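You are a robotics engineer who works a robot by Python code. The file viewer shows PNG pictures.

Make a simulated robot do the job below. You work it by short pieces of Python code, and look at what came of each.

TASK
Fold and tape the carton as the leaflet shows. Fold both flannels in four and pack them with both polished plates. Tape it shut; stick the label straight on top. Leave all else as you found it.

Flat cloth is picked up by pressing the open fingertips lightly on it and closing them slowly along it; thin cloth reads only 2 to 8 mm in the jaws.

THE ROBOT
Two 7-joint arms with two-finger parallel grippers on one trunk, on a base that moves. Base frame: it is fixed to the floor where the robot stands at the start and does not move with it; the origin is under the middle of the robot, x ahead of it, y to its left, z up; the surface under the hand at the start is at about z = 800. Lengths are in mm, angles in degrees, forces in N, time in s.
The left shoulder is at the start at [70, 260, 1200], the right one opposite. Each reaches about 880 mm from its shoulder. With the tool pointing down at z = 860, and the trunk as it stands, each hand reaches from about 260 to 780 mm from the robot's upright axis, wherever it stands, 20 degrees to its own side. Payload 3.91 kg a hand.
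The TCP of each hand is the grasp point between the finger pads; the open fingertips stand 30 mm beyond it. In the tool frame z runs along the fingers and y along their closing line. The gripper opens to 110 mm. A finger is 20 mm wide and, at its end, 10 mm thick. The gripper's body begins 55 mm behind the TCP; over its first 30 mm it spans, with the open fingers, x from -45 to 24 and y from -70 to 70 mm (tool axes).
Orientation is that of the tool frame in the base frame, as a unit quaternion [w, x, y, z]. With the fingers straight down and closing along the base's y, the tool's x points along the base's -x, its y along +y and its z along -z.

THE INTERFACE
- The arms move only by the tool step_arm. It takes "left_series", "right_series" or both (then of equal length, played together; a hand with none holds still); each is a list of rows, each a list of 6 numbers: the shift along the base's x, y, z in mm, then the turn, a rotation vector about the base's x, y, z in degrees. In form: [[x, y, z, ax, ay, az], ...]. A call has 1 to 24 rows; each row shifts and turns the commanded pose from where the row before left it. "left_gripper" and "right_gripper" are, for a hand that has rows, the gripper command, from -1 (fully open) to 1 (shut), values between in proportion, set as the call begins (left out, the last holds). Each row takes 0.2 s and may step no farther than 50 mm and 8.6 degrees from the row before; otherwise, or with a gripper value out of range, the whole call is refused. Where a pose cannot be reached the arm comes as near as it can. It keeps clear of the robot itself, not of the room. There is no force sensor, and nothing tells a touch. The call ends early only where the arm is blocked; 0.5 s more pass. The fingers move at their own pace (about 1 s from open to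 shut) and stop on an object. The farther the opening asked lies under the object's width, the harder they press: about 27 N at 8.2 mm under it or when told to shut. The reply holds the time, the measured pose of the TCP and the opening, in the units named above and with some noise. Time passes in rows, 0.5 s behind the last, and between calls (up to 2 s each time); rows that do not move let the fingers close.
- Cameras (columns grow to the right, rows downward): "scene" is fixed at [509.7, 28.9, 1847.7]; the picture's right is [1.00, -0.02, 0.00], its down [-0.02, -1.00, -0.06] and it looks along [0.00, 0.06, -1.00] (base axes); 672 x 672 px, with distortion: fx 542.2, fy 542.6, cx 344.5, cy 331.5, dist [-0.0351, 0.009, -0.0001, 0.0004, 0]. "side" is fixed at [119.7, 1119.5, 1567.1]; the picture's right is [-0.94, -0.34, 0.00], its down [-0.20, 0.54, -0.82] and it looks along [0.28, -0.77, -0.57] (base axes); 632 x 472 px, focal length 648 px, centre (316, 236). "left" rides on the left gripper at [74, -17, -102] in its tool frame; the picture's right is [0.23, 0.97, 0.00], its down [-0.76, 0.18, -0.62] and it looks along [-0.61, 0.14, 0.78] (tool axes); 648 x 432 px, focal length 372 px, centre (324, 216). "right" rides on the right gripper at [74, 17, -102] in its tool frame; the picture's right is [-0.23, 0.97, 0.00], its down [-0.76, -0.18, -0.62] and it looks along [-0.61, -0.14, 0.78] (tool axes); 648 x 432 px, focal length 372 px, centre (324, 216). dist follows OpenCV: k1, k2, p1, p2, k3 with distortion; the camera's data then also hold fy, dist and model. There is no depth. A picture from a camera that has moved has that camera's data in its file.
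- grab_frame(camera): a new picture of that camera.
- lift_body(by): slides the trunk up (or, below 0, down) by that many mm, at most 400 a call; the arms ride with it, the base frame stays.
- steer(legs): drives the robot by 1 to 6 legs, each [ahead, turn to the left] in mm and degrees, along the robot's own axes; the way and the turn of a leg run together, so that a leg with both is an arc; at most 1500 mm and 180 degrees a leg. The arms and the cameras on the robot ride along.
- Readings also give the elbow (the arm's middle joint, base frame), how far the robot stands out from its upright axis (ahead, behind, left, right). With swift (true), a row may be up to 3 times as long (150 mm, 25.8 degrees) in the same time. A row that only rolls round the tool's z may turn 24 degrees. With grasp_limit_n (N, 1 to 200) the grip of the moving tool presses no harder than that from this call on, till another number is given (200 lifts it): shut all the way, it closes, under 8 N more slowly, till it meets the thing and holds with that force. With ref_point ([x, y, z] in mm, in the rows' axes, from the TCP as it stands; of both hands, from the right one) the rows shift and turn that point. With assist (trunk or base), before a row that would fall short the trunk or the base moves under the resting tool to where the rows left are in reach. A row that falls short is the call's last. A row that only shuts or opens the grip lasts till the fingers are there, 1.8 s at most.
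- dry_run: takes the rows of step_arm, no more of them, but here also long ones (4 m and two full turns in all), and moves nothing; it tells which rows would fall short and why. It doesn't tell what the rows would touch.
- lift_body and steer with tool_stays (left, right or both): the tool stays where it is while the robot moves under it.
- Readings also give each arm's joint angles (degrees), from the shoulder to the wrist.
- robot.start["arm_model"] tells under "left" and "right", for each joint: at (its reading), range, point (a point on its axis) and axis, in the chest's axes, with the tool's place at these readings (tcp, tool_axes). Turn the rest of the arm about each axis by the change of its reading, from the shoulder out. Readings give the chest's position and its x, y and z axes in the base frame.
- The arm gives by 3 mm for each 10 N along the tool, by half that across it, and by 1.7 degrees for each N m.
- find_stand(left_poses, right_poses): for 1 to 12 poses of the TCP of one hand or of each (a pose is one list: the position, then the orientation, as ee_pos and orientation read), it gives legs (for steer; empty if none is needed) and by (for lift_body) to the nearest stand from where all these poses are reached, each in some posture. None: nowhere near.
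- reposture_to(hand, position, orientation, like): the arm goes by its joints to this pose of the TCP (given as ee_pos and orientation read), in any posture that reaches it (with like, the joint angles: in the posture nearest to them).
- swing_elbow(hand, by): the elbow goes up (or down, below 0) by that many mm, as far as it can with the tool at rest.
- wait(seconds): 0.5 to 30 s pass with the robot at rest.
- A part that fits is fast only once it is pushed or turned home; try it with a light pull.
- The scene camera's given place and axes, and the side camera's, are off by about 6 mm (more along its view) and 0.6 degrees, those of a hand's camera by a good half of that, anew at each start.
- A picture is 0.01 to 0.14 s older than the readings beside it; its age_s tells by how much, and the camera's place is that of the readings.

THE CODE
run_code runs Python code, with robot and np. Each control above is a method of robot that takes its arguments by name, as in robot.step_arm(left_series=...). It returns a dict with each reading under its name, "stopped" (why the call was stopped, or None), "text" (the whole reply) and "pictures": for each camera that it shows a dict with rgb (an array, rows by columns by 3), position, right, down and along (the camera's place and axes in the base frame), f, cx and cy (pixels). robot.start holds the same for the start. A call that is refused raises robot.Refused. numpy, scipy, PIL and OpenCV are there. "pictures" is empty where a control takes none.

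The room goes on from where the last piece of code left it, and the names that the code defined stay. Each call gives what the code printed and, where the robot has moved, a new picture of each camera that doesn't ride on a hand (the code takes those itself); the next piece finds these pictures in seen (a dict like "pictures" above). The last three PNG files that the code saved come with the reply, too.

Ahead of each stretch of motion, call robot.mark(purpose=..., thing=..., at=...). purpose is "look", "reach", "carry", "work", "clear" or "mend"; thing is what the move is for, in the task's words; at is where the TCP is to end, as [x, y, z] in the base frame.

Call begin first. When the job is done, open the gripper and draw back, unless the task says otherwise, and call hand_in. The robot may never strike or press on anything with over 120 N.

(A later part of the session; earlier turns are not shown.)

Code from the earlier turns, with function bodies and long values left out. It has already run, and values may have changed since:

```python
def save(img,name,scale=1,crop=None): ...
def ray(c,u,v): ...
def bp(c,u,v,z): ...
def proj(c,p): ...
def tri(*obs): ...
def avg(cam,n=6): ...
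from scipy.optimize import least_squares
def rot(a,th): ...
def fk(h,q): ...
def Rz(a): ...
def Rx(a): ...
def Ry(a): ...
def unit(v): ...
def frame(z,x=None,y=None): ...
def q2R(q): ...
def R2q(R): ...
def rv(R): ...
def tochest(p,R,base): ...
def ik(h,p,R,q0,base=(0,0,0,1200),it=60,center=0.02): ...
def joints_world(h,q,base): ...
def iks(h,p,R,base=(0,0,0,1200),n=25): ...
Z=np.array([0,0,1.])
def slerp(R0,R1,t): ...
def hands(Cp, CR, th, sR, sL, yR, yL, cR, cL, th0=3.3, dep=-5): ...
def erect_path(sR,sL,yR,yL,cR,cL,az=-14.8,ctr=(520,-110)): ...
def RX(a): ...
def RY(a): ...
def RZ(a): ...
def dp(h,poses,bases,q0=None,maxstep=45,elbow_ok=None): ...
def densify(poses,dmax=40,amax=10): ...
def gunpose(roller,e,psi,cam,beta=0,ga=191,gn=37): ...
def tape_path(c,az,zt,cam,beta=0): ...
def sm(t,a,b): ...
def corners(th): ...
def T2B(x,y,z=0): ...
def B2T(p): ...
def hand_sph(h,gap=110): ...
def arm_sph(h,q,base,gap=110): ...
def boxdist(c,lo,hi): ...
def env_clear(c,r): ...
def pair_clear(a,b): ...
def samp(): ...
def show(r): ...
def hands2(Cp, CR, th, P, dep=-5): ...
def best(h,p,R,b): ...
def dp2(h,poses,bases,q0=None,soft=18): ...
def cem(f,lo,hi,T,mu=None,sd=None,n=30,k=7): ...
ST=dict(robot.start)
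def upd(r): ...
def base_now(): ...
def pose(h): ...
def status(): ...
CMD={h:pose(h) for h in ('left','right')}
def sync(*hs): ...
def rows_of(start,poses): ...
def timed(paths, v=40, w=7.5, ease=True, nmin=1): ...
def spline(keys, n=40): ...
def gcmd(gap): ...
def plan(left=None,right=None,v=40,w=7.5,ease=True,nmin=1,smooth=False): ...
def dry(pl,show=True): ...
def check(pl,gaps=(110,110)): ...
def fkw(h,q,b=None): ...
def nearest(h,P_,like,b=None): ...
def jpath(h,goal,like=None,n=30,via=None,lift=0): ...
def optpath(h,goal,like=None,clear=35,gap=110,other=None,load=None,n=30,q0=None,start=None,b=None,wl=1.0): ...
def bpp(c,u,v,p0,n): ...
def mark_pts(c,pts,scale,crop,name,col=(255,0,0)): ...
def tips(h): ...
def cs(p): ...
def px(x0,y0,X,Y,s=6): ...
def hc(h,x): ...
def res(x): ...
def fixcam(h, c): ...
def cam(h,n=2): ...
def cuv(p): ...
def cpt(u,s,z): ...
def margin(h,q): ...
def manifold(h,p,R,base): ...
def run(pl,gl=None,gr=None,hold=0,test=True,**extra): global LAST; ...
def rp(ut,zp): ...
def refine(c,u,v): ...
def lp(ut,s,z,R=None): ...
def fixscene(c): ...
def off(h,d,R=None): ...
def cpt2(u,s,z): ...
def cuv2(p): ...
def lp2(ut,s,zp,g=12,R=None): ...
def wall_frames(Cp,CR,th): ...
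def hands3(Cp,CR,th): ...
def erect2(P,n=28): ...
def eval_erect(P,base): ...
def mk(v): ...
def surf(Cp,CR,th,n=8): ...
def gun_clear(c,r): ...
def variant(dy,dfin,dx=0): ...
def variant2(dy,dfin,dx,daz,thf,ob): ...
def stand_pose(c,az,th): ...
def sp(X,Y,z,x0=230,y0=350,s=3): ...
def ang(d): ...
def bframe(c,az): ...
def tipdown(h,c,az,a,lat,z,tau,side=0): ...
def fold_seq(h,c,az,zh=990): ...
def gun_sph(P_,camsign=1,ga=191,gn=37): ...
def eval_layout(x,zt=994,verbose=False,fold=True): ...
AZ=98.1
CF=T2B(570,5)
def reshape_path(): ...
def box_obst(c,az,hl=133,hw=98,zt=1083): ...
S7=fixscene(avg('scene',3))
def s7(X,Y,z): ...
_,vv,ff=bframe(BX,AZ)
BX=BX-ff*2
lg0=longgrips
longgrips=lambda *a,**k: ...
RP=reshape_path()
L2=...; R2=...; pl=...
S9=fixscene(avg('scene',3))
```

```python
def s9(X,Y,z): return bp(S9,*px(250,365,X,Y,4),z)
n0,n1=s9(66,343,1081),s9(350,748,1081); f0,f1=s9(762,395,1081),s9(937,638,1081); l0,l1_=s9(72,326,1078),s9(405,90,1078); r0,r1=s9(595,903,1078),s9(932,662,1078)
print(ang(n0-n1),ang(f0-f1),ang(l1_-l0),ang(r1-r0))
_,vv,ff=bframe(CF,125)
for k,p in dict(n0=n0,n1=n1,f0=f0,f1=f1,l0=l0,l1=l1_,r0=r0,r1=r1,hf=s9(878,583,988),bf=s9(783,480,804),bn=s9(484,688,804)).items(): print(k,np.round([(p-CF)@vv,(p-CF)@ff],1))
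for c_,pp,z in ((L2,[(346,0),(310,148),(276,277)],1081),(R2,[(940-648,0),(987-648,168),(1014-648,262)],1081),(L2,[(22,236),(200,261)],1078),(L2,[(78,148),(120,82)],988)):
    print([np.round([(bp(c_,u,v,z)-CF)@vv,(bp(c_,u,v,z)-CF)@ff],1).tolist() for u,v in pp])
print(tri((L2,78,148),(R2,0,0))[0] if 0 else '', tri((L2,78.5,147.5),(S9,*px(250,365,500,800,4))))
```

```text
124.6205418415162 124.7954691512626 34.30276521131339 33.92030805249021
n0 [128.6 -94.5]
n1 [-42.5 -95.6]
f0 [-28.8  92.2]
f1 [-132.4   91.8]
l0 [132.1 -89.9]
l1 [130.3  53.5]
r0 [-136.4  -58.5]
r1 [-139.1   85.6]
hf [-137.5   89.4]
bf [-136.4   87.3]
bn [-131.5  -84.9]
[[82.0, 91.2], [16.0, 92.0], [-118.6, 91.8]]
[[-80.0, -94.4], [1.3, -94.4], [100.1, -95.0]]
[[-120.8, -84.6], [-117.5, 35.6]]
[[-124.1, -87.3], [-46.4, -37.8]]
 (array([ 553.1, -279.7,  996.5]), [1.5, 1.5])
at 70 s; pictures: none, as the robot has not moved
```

```python
save(L2,'l.png',4,(0,20,300,290))
for z in (1060,1066,1072,1078):
    print(z,[round((s9(X,Y,z)-CF)@vv,1) for X,Y in ((595,903),(932,662))],[round((bp(L2,u,v,z)-CF)@vv,1) for u,v in [(22,236),(200,261)]])
save(R2,'r.png',4,(0,60,300,330))
```

```text
1060 [np.float64(-143.4), np.float64(-146.2)] [np.float64(-156.4), np.float64(-152.6)]
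1066 [np.float64(-141.1), np.float64(-143.9)] [np.float64(-144.5), np.float64(-140.9)]
1072 [np.float64(-138.8), np.float64(-141.5)] [np.float64(-132.7), np.float64(-129.2)]
1078 [np.float64(-136.4), np.float64(-139.1)] [np.float64(-120.8), np.float64(-117.5)]
at 70 s; pictures: l.png, r.png
```

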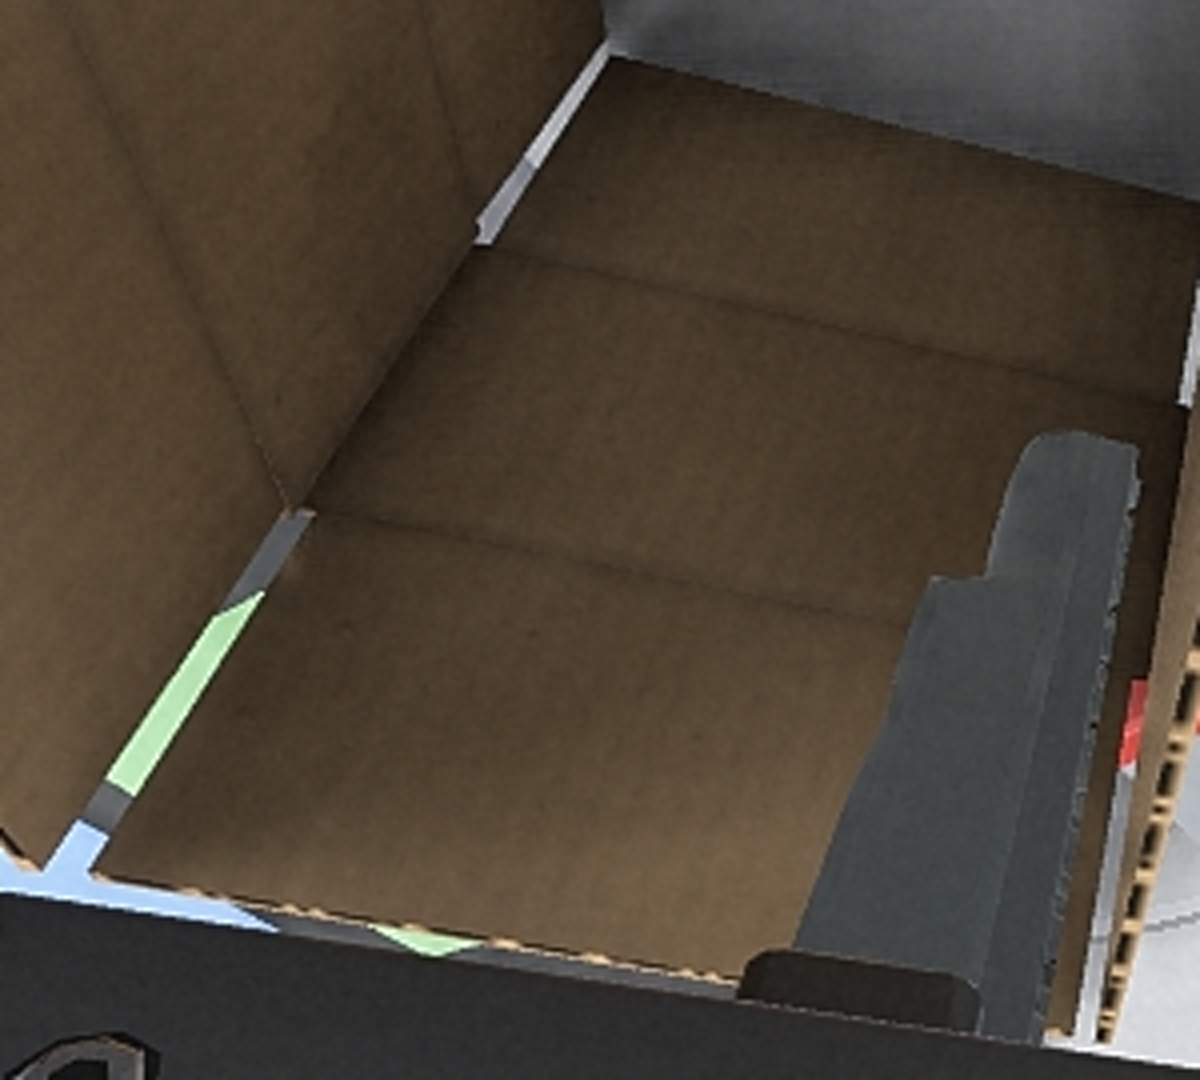

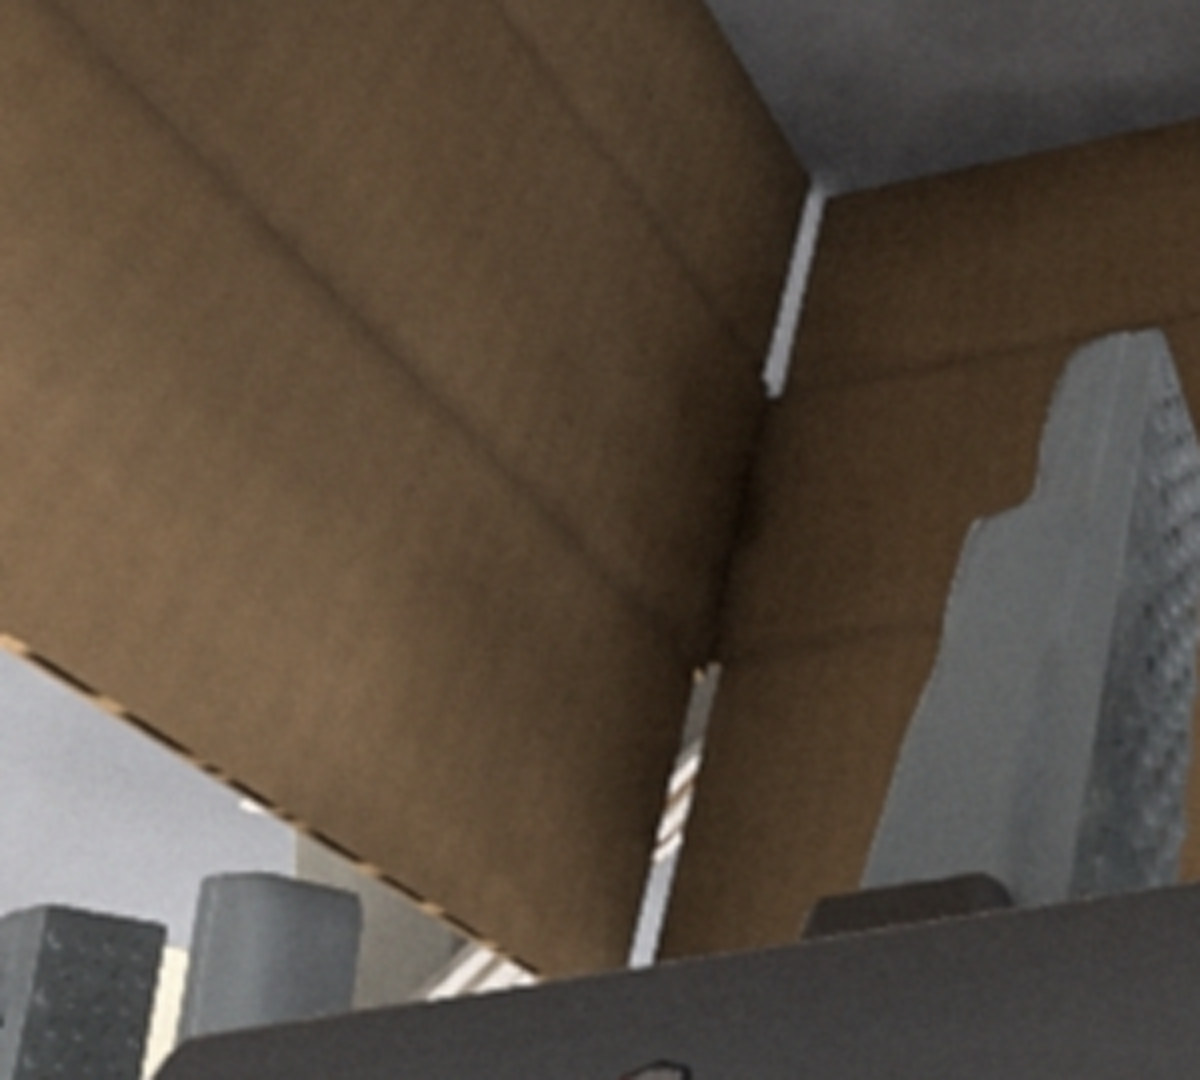

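```python
obs=[(L2,(-1,-1,'b'),px(0,20,612,55,4)),(L2,(-1,-1,'h0'),px(0,20,490,243,4)),(L2,(-1,-1,'h1'),px(0,20,315,513,4)),(L2,(-1,-1,'t'),px(0,20,92,872,4)),(L2,(-1,1,'h0'),px(0,20,1180,405,4)),
(R2,(1,1,'b'),px(0,60,827,198,4)),(R2,(1,1,'h0'),px(0,60,780,395,4)),(R2,(1,1,'h1'),px(0,60,720,665,4))]
def resb(x):
    cx,cy,az,hl,hw,zb,z0,z1,zt,dt=x; c,v,f=bframe(np.array([cx,cy]),az); o=[]
    for cm,(sv,sf,k),uv in obs:
        p=c+v*sv*(hl+(dt if k=='t' else 0))+f*sf*hw+Z*dict(b=zb,h0=z0,h1=z1,t=zt)[k]; o.append(proj(cm,p)-uv)
    o.append([(zb-803.7)/1,((z0-zb)-(zt-z1))/1,(az-124.5)/0.3,(hl-129.5)/2,(hw-87.5)/2])
    return np.concatenate(o)
s=least_squares(resb,[CF[0],CF[1],124.6,129.5,87.5,804,890,988,1075,0]); print(s.x,s.fun); print(CF)
```

```text
[ 549.  -136.4  124.8  129.5   86.3  802.7  892.7  987.7 1077.2    1.7] [-0.7  1.4 -0.3  0.9  0.6 -0.3 -0.2  0.2 -1.4 -2.6 -2.   0.7 -0.6  0.5  0.2  0.2 -1.   0.4  1.1 -0.  -0.6]
[ 552.4 -140.8    0. ]
at 70 s; pictures: none, as the robot has not moved
```

```python
BC=np.array([549.,-136.4,0]); BA=124.8
def short_push(h,c,az,zh,phi,r=62,tau=25,lat=0):
    s=1 if h=='left' else -1; p=np.radians(phi); t=np.radians(tau)
    d=np.array([-np.sin(p),np.cos(p)]); n=np.array([np.cos(p),np.sin(p)])   # (outward,up)
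    xt=np.array([np.cos(t),np.sin(t)])
    cen=np.array([131,zh])+d*r+n*1.6+xt*10*np.clip((xt@n)*6,-1,1)
    return tipdown(h,c,az,s*cen[0],lat,cen[1],tau)
paths={}
for h,s in (('left',1),('right',-1)):
    keys=[tipdown(h,BC,BA,s*95,s*45,1108,20),tipdown(h,BC,BA,s*152,s*5,1098,25),tipdown(h,BC,BA,s*153,0,1058,25)]
    paths[h]=keys
pl=plan(paths['left'],paths['right'],v=28,smooth=True)
phis=[0,8,18,30,42,54,66,78,88,98,108,118,125,129]
for h in pl: pl[h]+=[short_push(h,BC,BA,987.7,ph) for ph in phis]
check(pl,(0,0))
n0=len(pl['left'])-len(phis)
robot.mark(purpose='work',thing='carton',at=pl['left'][-1][0].tolist())
if 'every row' in dry(pl)['text']:
    run({h:pl[h][:n0+9] for h in pl},gl=0,gr=0)
    L2=cam('left');R2=cam('right'); save(np.concatenate([L2['rgb'],R2['rgb']],1),'lr.png',1); status()
```

```text
left infeasible
every row is in reach
err {'left': ([-1.7, 0.6, 3.6], 0.4, 0.0), 'right': ([-1.7, 2.1, 3.5], 0.2, 0.0)}
left joints allow a turn about the tool's z of: [310.0, -50.0]
right joints allow a turn about the tool's z of: [180.0, -200.0]
left [ 495.5  -61.2 1026.5] z [0.24, -0.35, -0.9] x [-0.52, 0.74, -0.43] gap 0.0 q [72, 16, -100, 109, -59, -38, 124]
right [ 599.1 -208.9 1026.4] z [-0.24, 0.35, -0.91] x [0.52, -0.74, -0.43] gap 0.0 q [87, 9, -126, 59, -49, 40, 17]
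base [42.9, -18.3, -7.4, 1426.4] t 74.0
at 74 s; pictures: scene, side, lr.png
```

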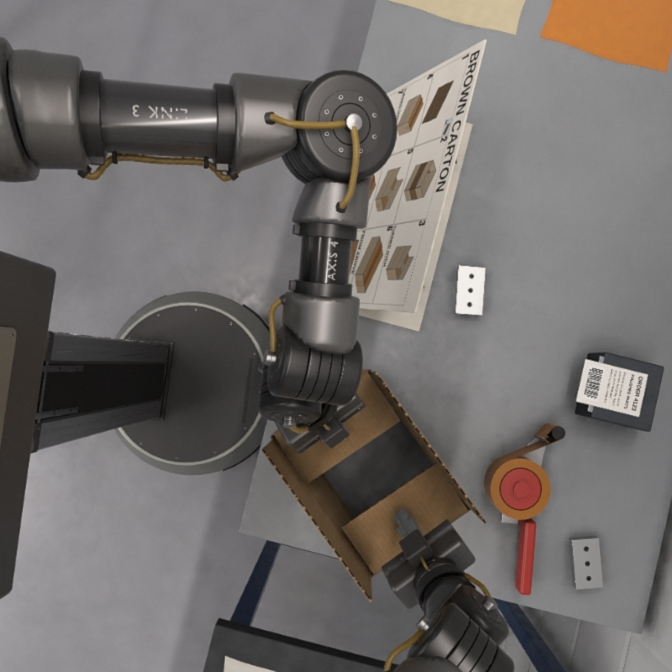

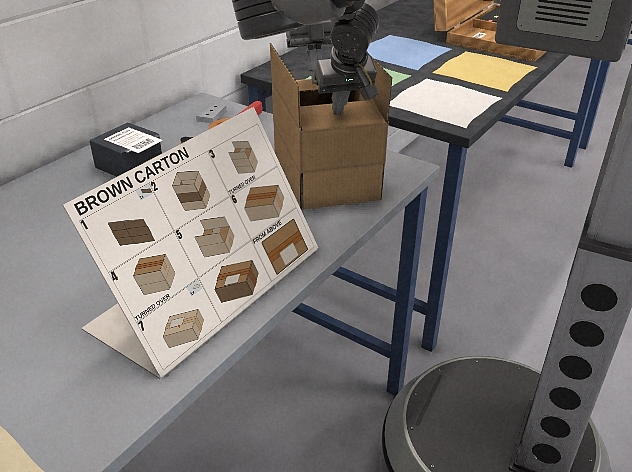

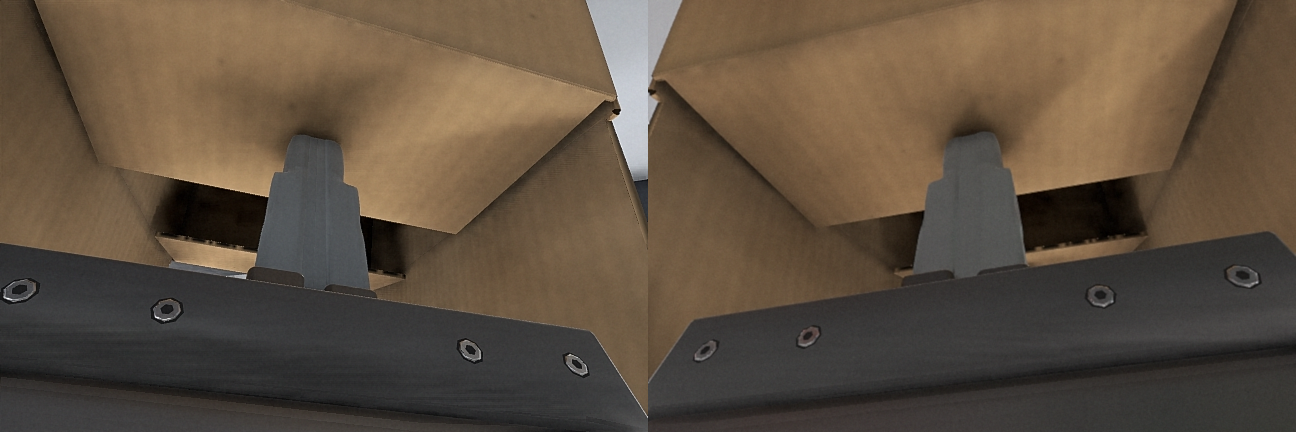

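```python
c_,vv,ff=bframe(BC,BA)
def bc(p): return np.array([(p-BC)@vv,(p-BC)@ff,p[2]])
save(np.concatenate([L2['rgb'][60:300,60:300],L2['rgb'][60:300,400:640]],1),'l.png',3)
for n,cm,uv,sf in [('Lfree_n',L2,(97,163),-1),('Lfree_f',L2,(456,234),1),('Lhinge_f',L2,(604,100),1),('Rfree_f',R2,(820-648,226),1),('Rfree_n',R2,(1170-648,171),-1),('Rhinge_f',R2,(665-648,80),1)]:
    print(n,bc(bpp(cm,*uv,BC+ff*sf*86.3,ff)))
for h in ('left','right'):
    p,R=pose(h); print(h,bc(p+R@[-10,0,30]),bc(CMD[h][0]+CMD[h][1]@[-10,0,30]))
save(avg('side',3),'d1.png',6,(260,30,410,215))
```

```text
Lfree_n [  57.1  -86.3 1005.7]
Lfree_f [ 35.   86.3 997.2]
Lhinge_f [129.3  86.3 988.2]
Rfree_f [ -45.    86.3 1000. ]
Rfree_n [-33.7 -86.3 999.1]
Rhinge_f [-133.1   86.3  988.1]
left [  70.4   -1.  1003.7] [ 69.1  -0.  999.9]
right [ -66.3   -0.2 1003.5] [-69.1  -0.  999.9]
at 74 s; pictures: l.png, d1.png
```

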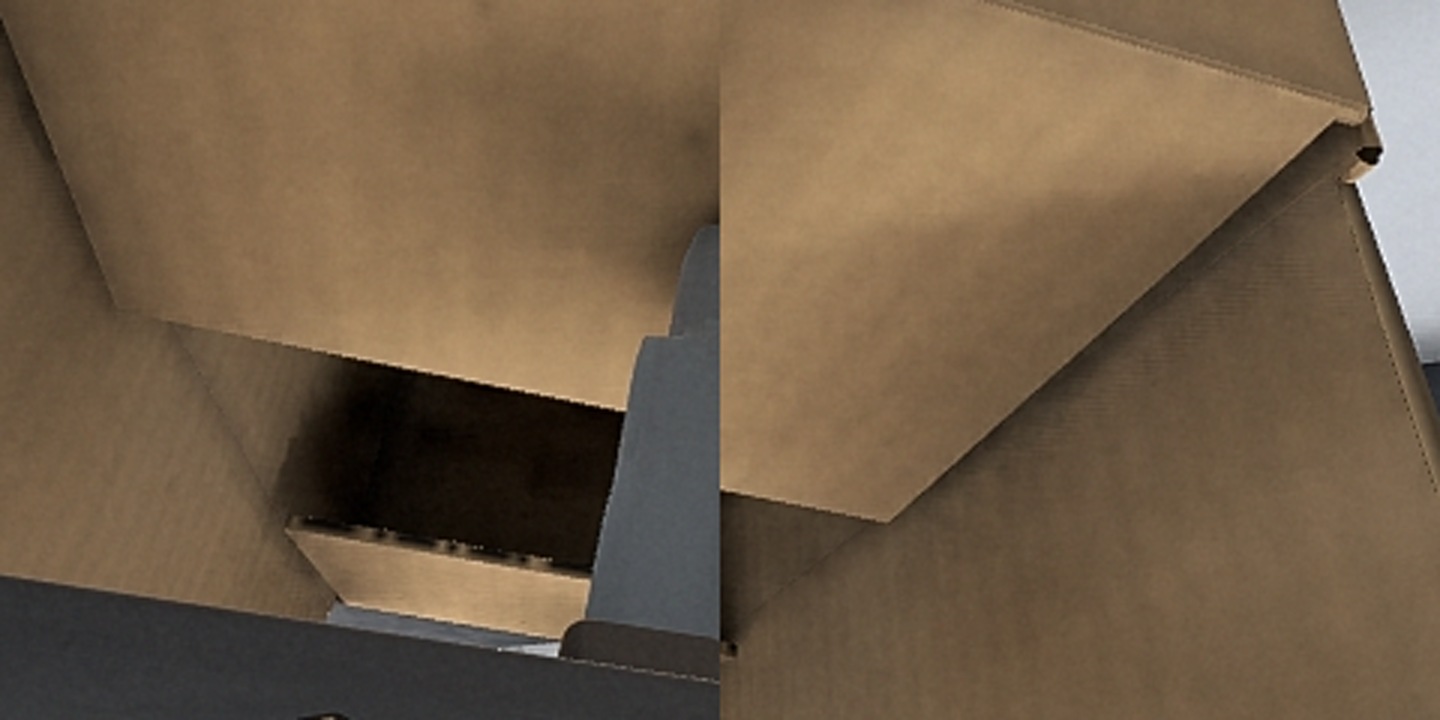

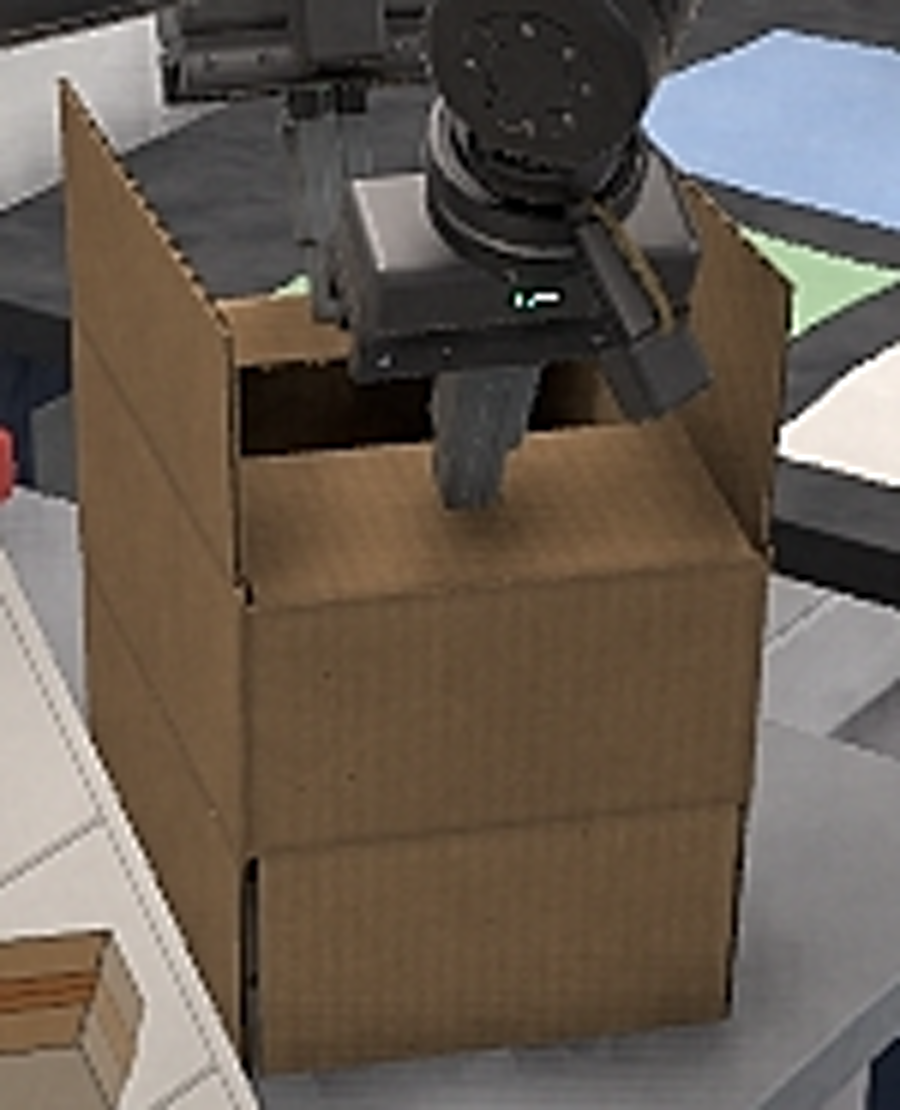

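```python
def short_push(h,c,az,zh,phi,r=62,tau=25,lat=0):
    s=1 if h=='left' else -1; p=np.radians(phi); t=np.radians(tau)
    d=np.array([-np.sin(p),np.cos(p)]); n=np.array([np.cos(p),np.sin(p)])   # (outward,up)
    xt=np.array([np.cos(t),-np.sin(t)])
    cen=np.array([131,zh])+d*r+n*1.6+xt*10*np.clip((xt@n)*6,-1,1)
    return tipdown(h,c,az,s*cen[0],lat,cen[1],tau)
print(short_push('left',BC,BA,987.7,87.3,44)[0]-CMD['left'][0])
robot.mark(purpose='work',thing='carton',at=short_push('left',BC,BA,987.7,132,47)[0].tolist())
ok=run({h:[short_push(h,BC,BA,987.7,ph,44.5) for ph in (92,98,104)] for h in ('left','right')})
e=max(np.linalg.norm(pose(h)[0]-CMD[h][0]) for h in CMD)
if ok and e<6.5:
    run({h:[short_push(h,BC,BA,987.7,ph,45) for ph in (112,120,127,132)] for h in ('left','right')})
L2=cam('left');R2=cam('right'); save(np.concatenate([L2['rgb'],R2['rgb']],1),'lr.png',1); status()
for h in ('left','right'):
    p,R=pose(h); q=bc(p+R@[10,0,30]); print(h,q,np.degrees(np.arctan2(131-abs(q[0]),q[2]-987.7)))
```

```text
[ 0.1 -0.1 -0.1]
err {'left': ([-1.2, 0.2, 3.3], 0.3, 0.0), 'right': ([-1.8, 2.3, 2.8], 0.2, 0.0)}
left joints allow a turn about the tool's z of: [310.0, -60.0]
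right joints allow a turn about the tool's z of: [190.0, -200.0]
err {'left': ([-0.7, -0.9, 2.7], 0.4, 0.0), 'right': ([-1.3, 1.9, 2.2], 0.3, 0.0)}
left joints allow a turn about the tool's z of: [310.0, -60.0]
right joints allow a turn about the tool's z of: [200.0, -200.0]
left [491.2 -55.1 992.9] z [0.25, -0.35, -0.9] x [-0.52, 0.74, -0.43] gap 0.0 q [68, 17, -102, 107, -54, -40, 118]
right [ 604.8 -216.7  992.4] z [-0.24, 0.35, -0.9] x [0.52, -0.74, -0.43] gap 0.0 q [83, 7, -129, 51, -47, 43, 14]
base [43.4, -18.5, -7.4, 1426.4] t 76.1
left [ 95.9  -1.1 961.5] 126.72481171151554
right [-94.  -0. 961.] 125.8316582847375
at 76 s; pictures: scene, side, lr.png
```

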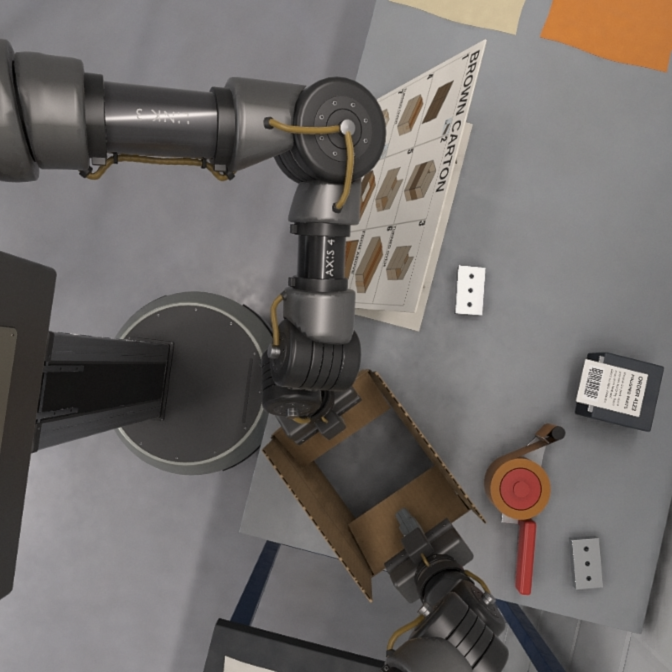

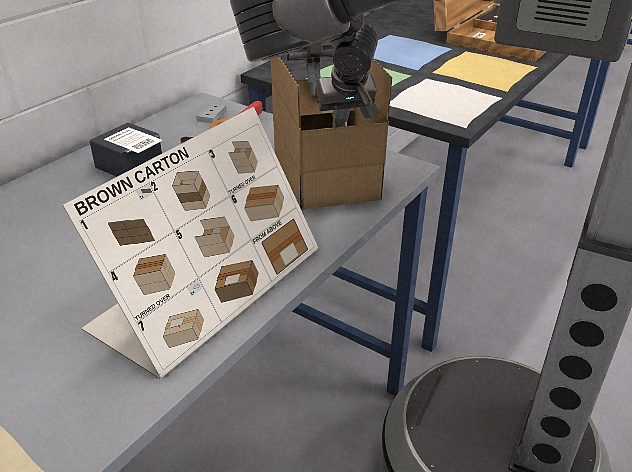

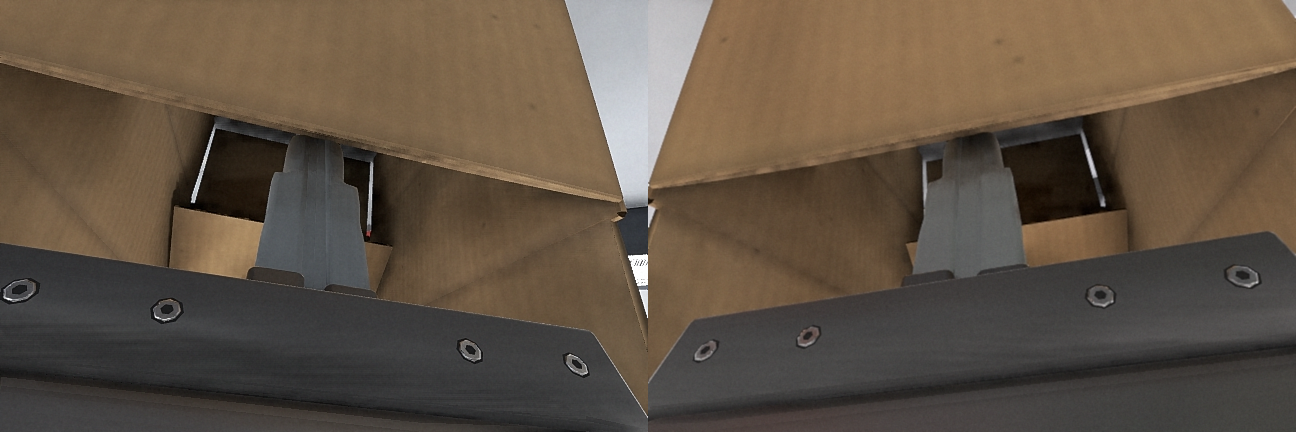

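```python
robot.mark(purpose='clear',thing='carton',at=short_push('left',BC,BA,987.7,55,50)[0].tolist())
run({h:[short_push(h,BC,BA,987.7,ph,r) for ph,r in ((125,45),(112,45),(98,45),(84,46),(70,48),(55,52))] for h in ('left','right')})
L2=cam('left');R2=cam('right'); save(np.concatenate([L2['rgb'],R2['rgb']],1),'lr.png',1); save(avg('side',3),'d1.png',6,(260,30,410,215))
```

```text
err {'left': ([-0.8, 1.2, 1.2], 0.2, 0.0), 'right': ([-0.8, -0.0, 0.3], 0.2, 0.0)}
left joints allow a turn about the tool's z of: [310.0, -40.0]
right joints allow a turn about the tool's z of: [180.0, -200.0]
at 78 s; pictures: scene, side, lr.png, d1.png
```

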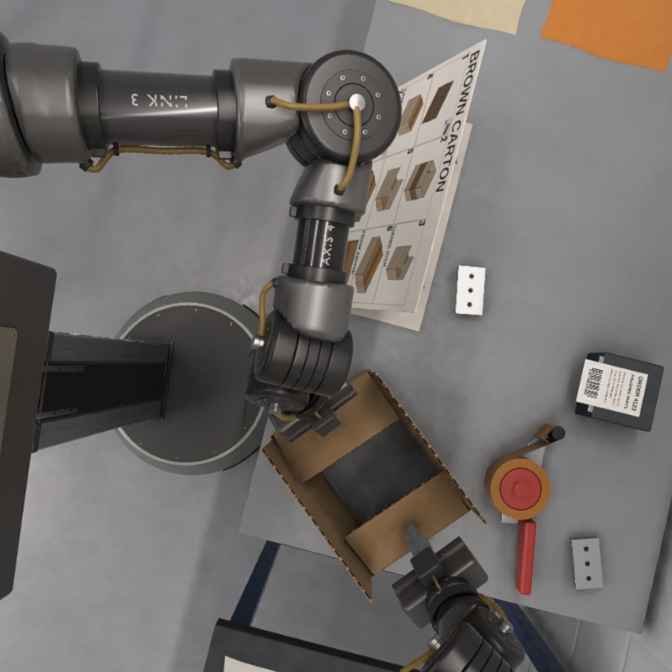

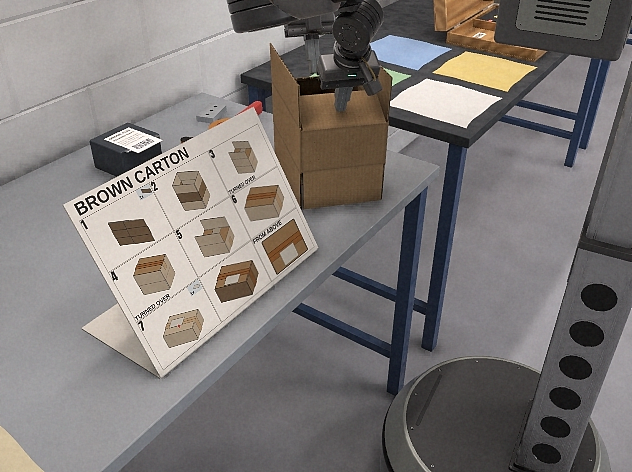

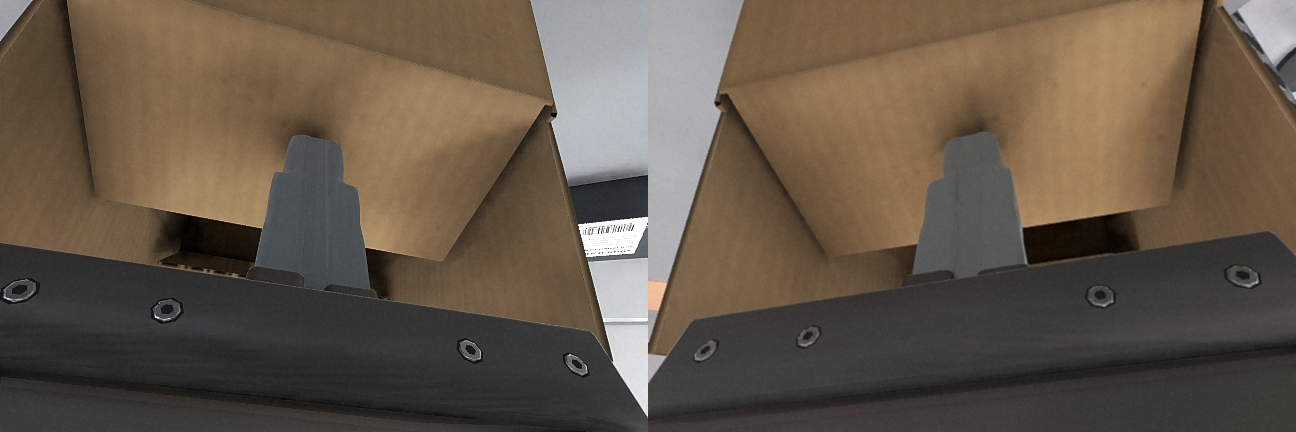

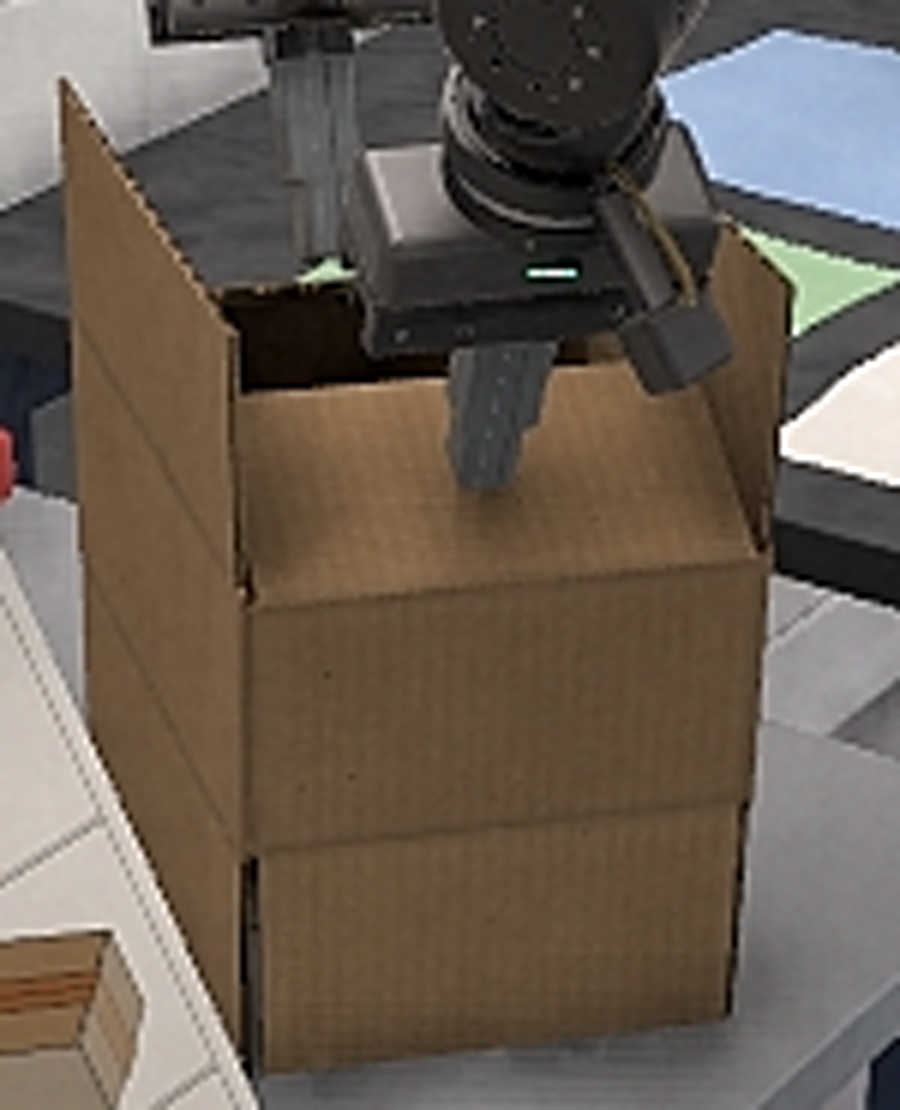

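```python
def flap_angle(cm,uv,s,c=None,az=None,zh=987.7,r=90,hl=131):
    # angle of a short flap from a point on its free edge
    c=BC if c is None else c; az=BA if az is None else az; _,v,f=bframe(c,az); best=None
    o,d=ray(cm,*uv); o2=np.array([(o-c)@v*s,o[2]]); d2=np.array([d@v*s,d[2]]); hh=np.array([hl,zh])
    A=d2@d2;Bq=2*d2@(o2-hh);C=(o2-hh)@(o2-hh)-r*r; D=Bq*Bq-4*A*C
    out=[]
    for sg in (-1,1):
        t=(-Bq+sg*np.sqrt(max(D,0)))/2/A; q=o2+t*d2-hh; out.append((round(np.degrees(np.arctan2(-q[0],q[1])),1),round((o+t*d-c)@f,1)))
    return out
print(flap_angle(L2,(95,195),1),flap_angle(L2,(444,261),1),flap_angle(R2,(829-648,256),-1),flap_angle(R2,(1171-648,205),-1))
for h in ('left','right'):
    p,R=pose(h)
    for x in (10,-10):
        q=bc(p+R@[x,0,30]); print(h,q,np.degrees(np.arctan2(131-abs(q[0]),q[2]-987.7)))
```

```text
[(np.float64(-18.5), np.float64(-42.2)), (np.float64(66.8), np.float64(-95.0))] [(np.float64(-17.2), np.float64(23.3)), (np.float64(63.5), np.float64(82.2))] [(np.float64(-16.8), np.float64(23.2)), (np.float64(66.3), np.float64(91.3))] [(np.float64(-15.2), np.float64(-42.9)), (np.float64(62.2), np.float64(-83.6))]
left [ 108.8    0.  1011.6] 42.88259851458603
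left [  90.7    0.  1020.1] 51.19773048610394
right [-106.9   -0.7 1010.7] 46.29550335447124
right [ -88.8   -0.7 1019.2] 53.26050131800006
at 78 s; pictures: none, as the robot has not moved
```

```python
def sp2(h,phi,r=60,zh=987.7,c=None,az=None): return short_push(h,BC if c is None else c,BA if az is None else az,zh,phi,r,tau=float(np.interp(phi,[100,150,160],[23,11,8])))
ph1=[68,76,86,98,110,122,133,142,148]
pl={h:[sp2(h,p) for p in ph1] for h in ('left','right')}
full={h:pl[h]+[sp2(h,p) for p in (154,160)] for h in pl}
check(full,(0,0)); 
robot.mark(purpose='work',thing='carton',at=full['left'][-1][0].tolist())
def tipang(zh=987.7):
    for h in ('left','right'):
        p,R=pose(h); q=bc(p+R@[10,0,30]); print(h,q,round(np.degrees(np.arctan2(131-abs(q[0]),q[2]-zh)),1))
if 'every row' in dry(full)['text'] and run(pl):
    tipang()
    e=max(np.linalg.norm(pose(h)[0]-CMD[h][0]) for h in CMD)
    if e<4.5:
        run({h:full[h][-2:] for h in pl}); tipang()
```

```text
n 11 {} {'left': (17, 3, [70, 7, -104, 92, -67, -25, 124]), 'right': (17, 3, [83, 5, -130, 59, -48, 21, 20])}
every row is in reach
err {'left': ([-1.3, 0.9, 1.2], 0.4, 0.0), 'right': ([-0.8, 0.4, 1.0], 0.2, 0.0)}
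left joints allow a turn about the tool's z of: [310.0, -50.0]
right joints allow a turn about the tool's z of: [180.0, -200.0]
left [ 99.2  -0.6 938.9] 146.9
right [-97.   -0.4 938.7] 145.2
err {'left': ([-1.0, 1.5, 0.8], 0.4, 0.0), 'right': ([-1.0, 1.0, 0.7], 0.3, 0.0)}
left joints allow a turn about the tool's z of: [310.0, -50.0]
right joints allow a turn about the tool's z of: [190.0, -200.0]
left [110.6  -0.  932.7] 159.6
right [-107.5   -0.2  932.6] 156.9
at 81 s; pictures: scene, side
```

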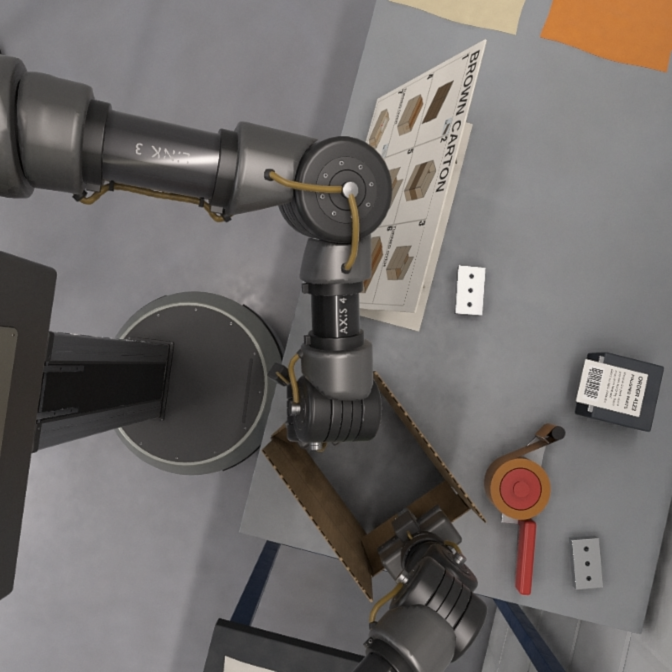

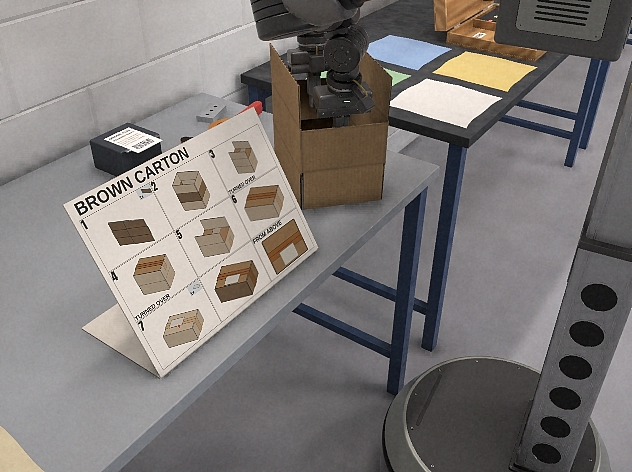

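```python
robot.mark(purpose='clear',thing='carton',at=sp2('left',60)[0].tolist())
run({h:[sp2(h,p) for p in (154,143,130,116,102,88,74,60)] for h in ('left','right')})
L2=cam('left');R2=cam('right'); save(np.concatenate([L2['rgb'],R2['rgb']],1),'lr.png',1); save(avg('side',3),'d1.png',6,(260,30,410,215))
```

```text
err {'left': ([-0.7, 1.2, 1.2], 0.2, 0.0), 'right': ([-0.3, 0.6, 0.9], 0.1, 0.0)}
left joints allow a turn about the tool's z of: [320.0, -40.0]
right joints allow a turn about the tool's z of: [180.0, -200.0]
at 83 s; pictures: scene, side, lr.png, d1.png
```

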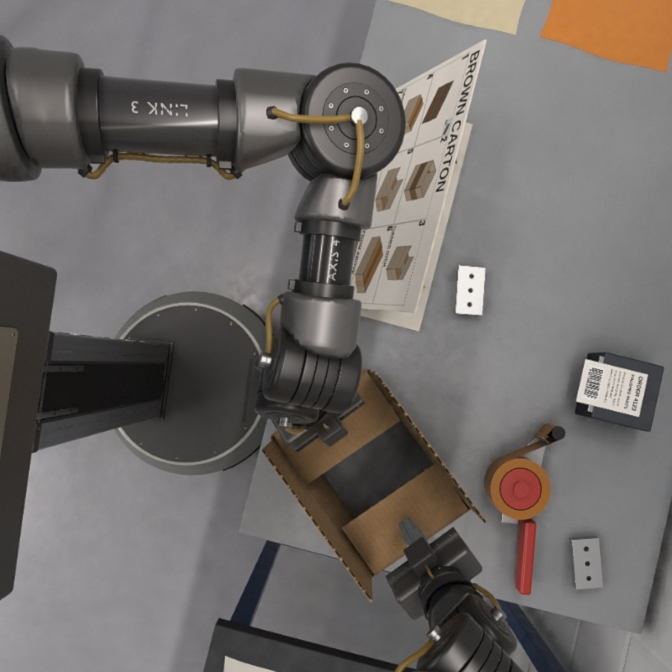

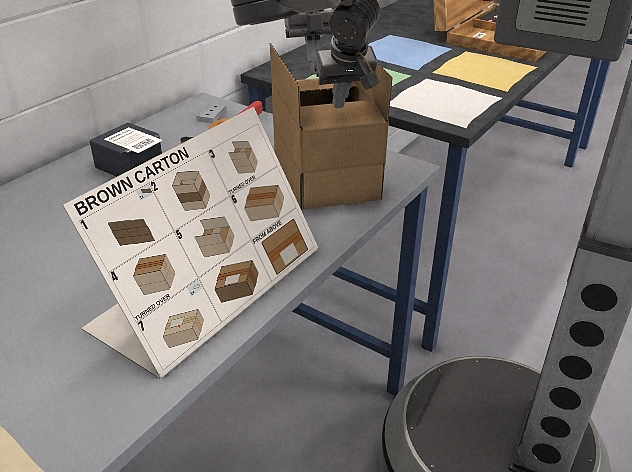

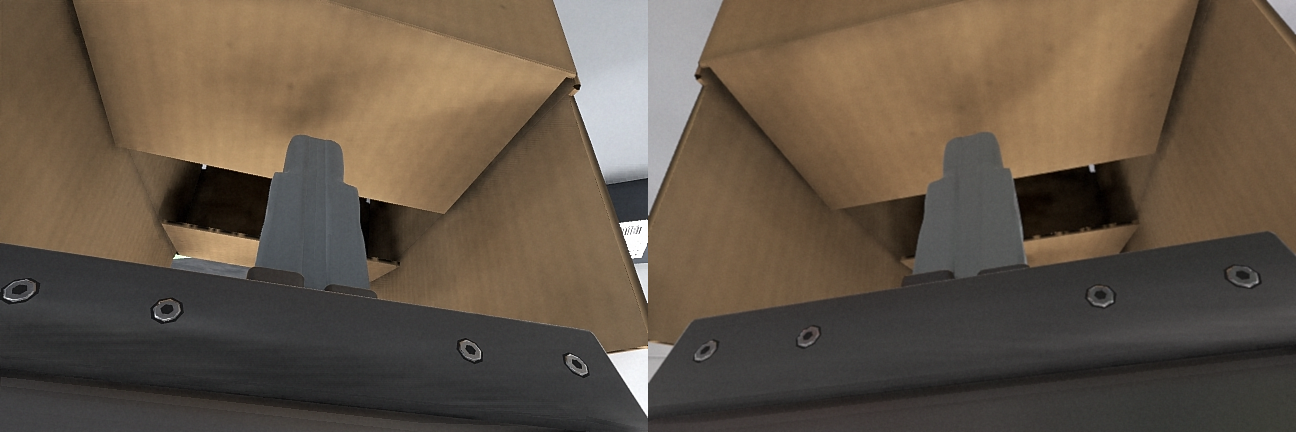

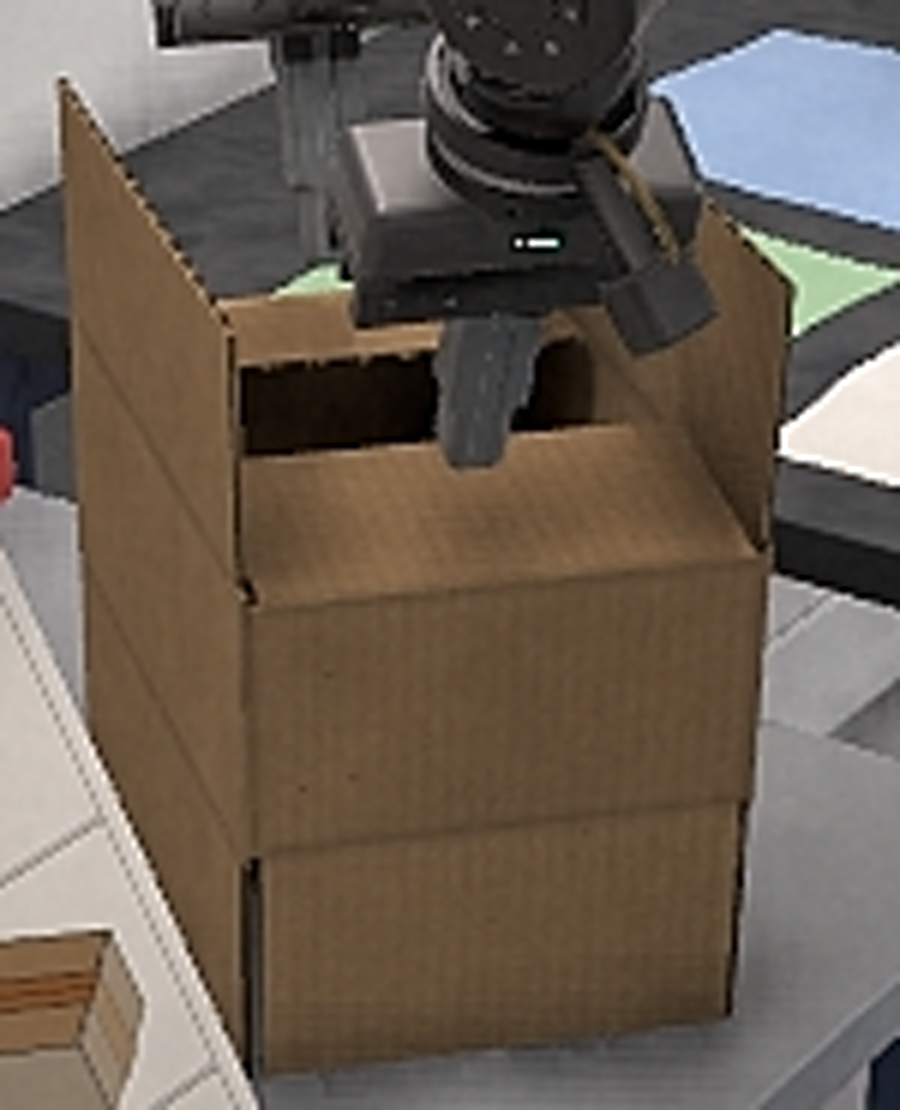

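```python
print(flap_angle(L2,(115,146),1),flap_angle(L2,(444,213),1),flap_angle(R2,(834-648,210),-1),flap_angle(R2,(1153-648,154),-1))
S10=fixscene(avg('scene',3)); save(S10,'s1.png',4,(250,355,500,615))
```

```text
[(np.float64(-16.9), np.float64(-36.6)), (np.float64(84.0), np.float64(-93.2))] [(np.float64(-16.4), np.float64(17.1)), (np.float64(82.1), np.float64(82.3))] [(np.float64(-14.7), np.float64(17.0)), (np.float64(82.8), np.float64(88.3))] [(np.float64(-13.9), np.float64(-37.7)), (np.float64(80.2), np.float64(-82.8))]
at 83 s; pictures: s1.png
```

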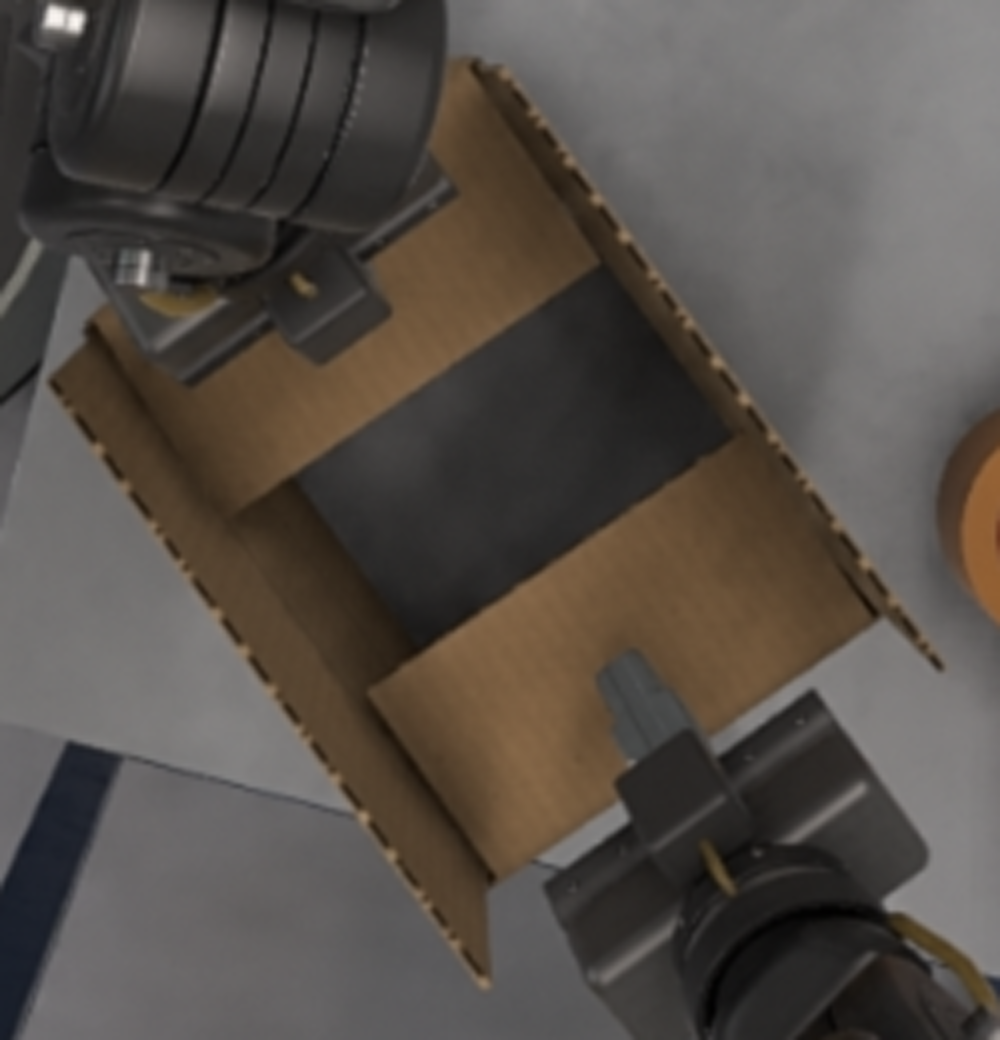

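```python
def long_push(h,psi,r=68,tau=42,zh=990.6,a0=5,c=None,az=None,extra=0):
    c=BC if c is None else c; az=BA if az is None else az
    s=1 if h=='left' else -1; p=np.radians(psi); t=np.radians(tau)
    d=np.array([-np.sin(p),np.cos(p)]); n=np.array([np.cos(p),np.sin(p)])
    k=np.array([90,zh])+d*r+n*(1.6+extra)        # contact corner (outward,up)
    return tipdown(h,c,az,s*(a0-10*np.cos(t)),s*(k[0]+10.5),k[1]+10*np.sin(t),tau)
for tau in (42,36):
    paths={}
    for h,s in (('left',1),('right',-1)):
        paths[h]=[tipdown(h,BC,BA,s*70,s*12,1085,28),tipdown(h,BC,BA,s*40,s*60,1112,35),tipdown(h,BC,BA,s*8,s*116,1104,tau),long_push(h,0,tau=tau,extra=12)]
    pl=plan(paths['left'],paths['right'],v=30,smooth=True); n0=len(pl['left'])
    psis=[0,6,12,18,24,32,42,52,62,72,80,87]
    for h in pl: pl[h]+=[long_push(h,p,tau=tau) for p in psis]
    check(pl,(0,0)); r=dry(pl)
    if 'every' in r['text']: break
```

```text
n 21 {'pair': (35, 20), 'Lleaflet': (75, 8)} {'left': (14, 8, [62, 20, -92, 99, -33, -40, 91]), 'right': (19, 8, [86, 15, -128, 72, -33, 46, 28])}
every row is in reach
at 83 s; pictures: scene, side
```

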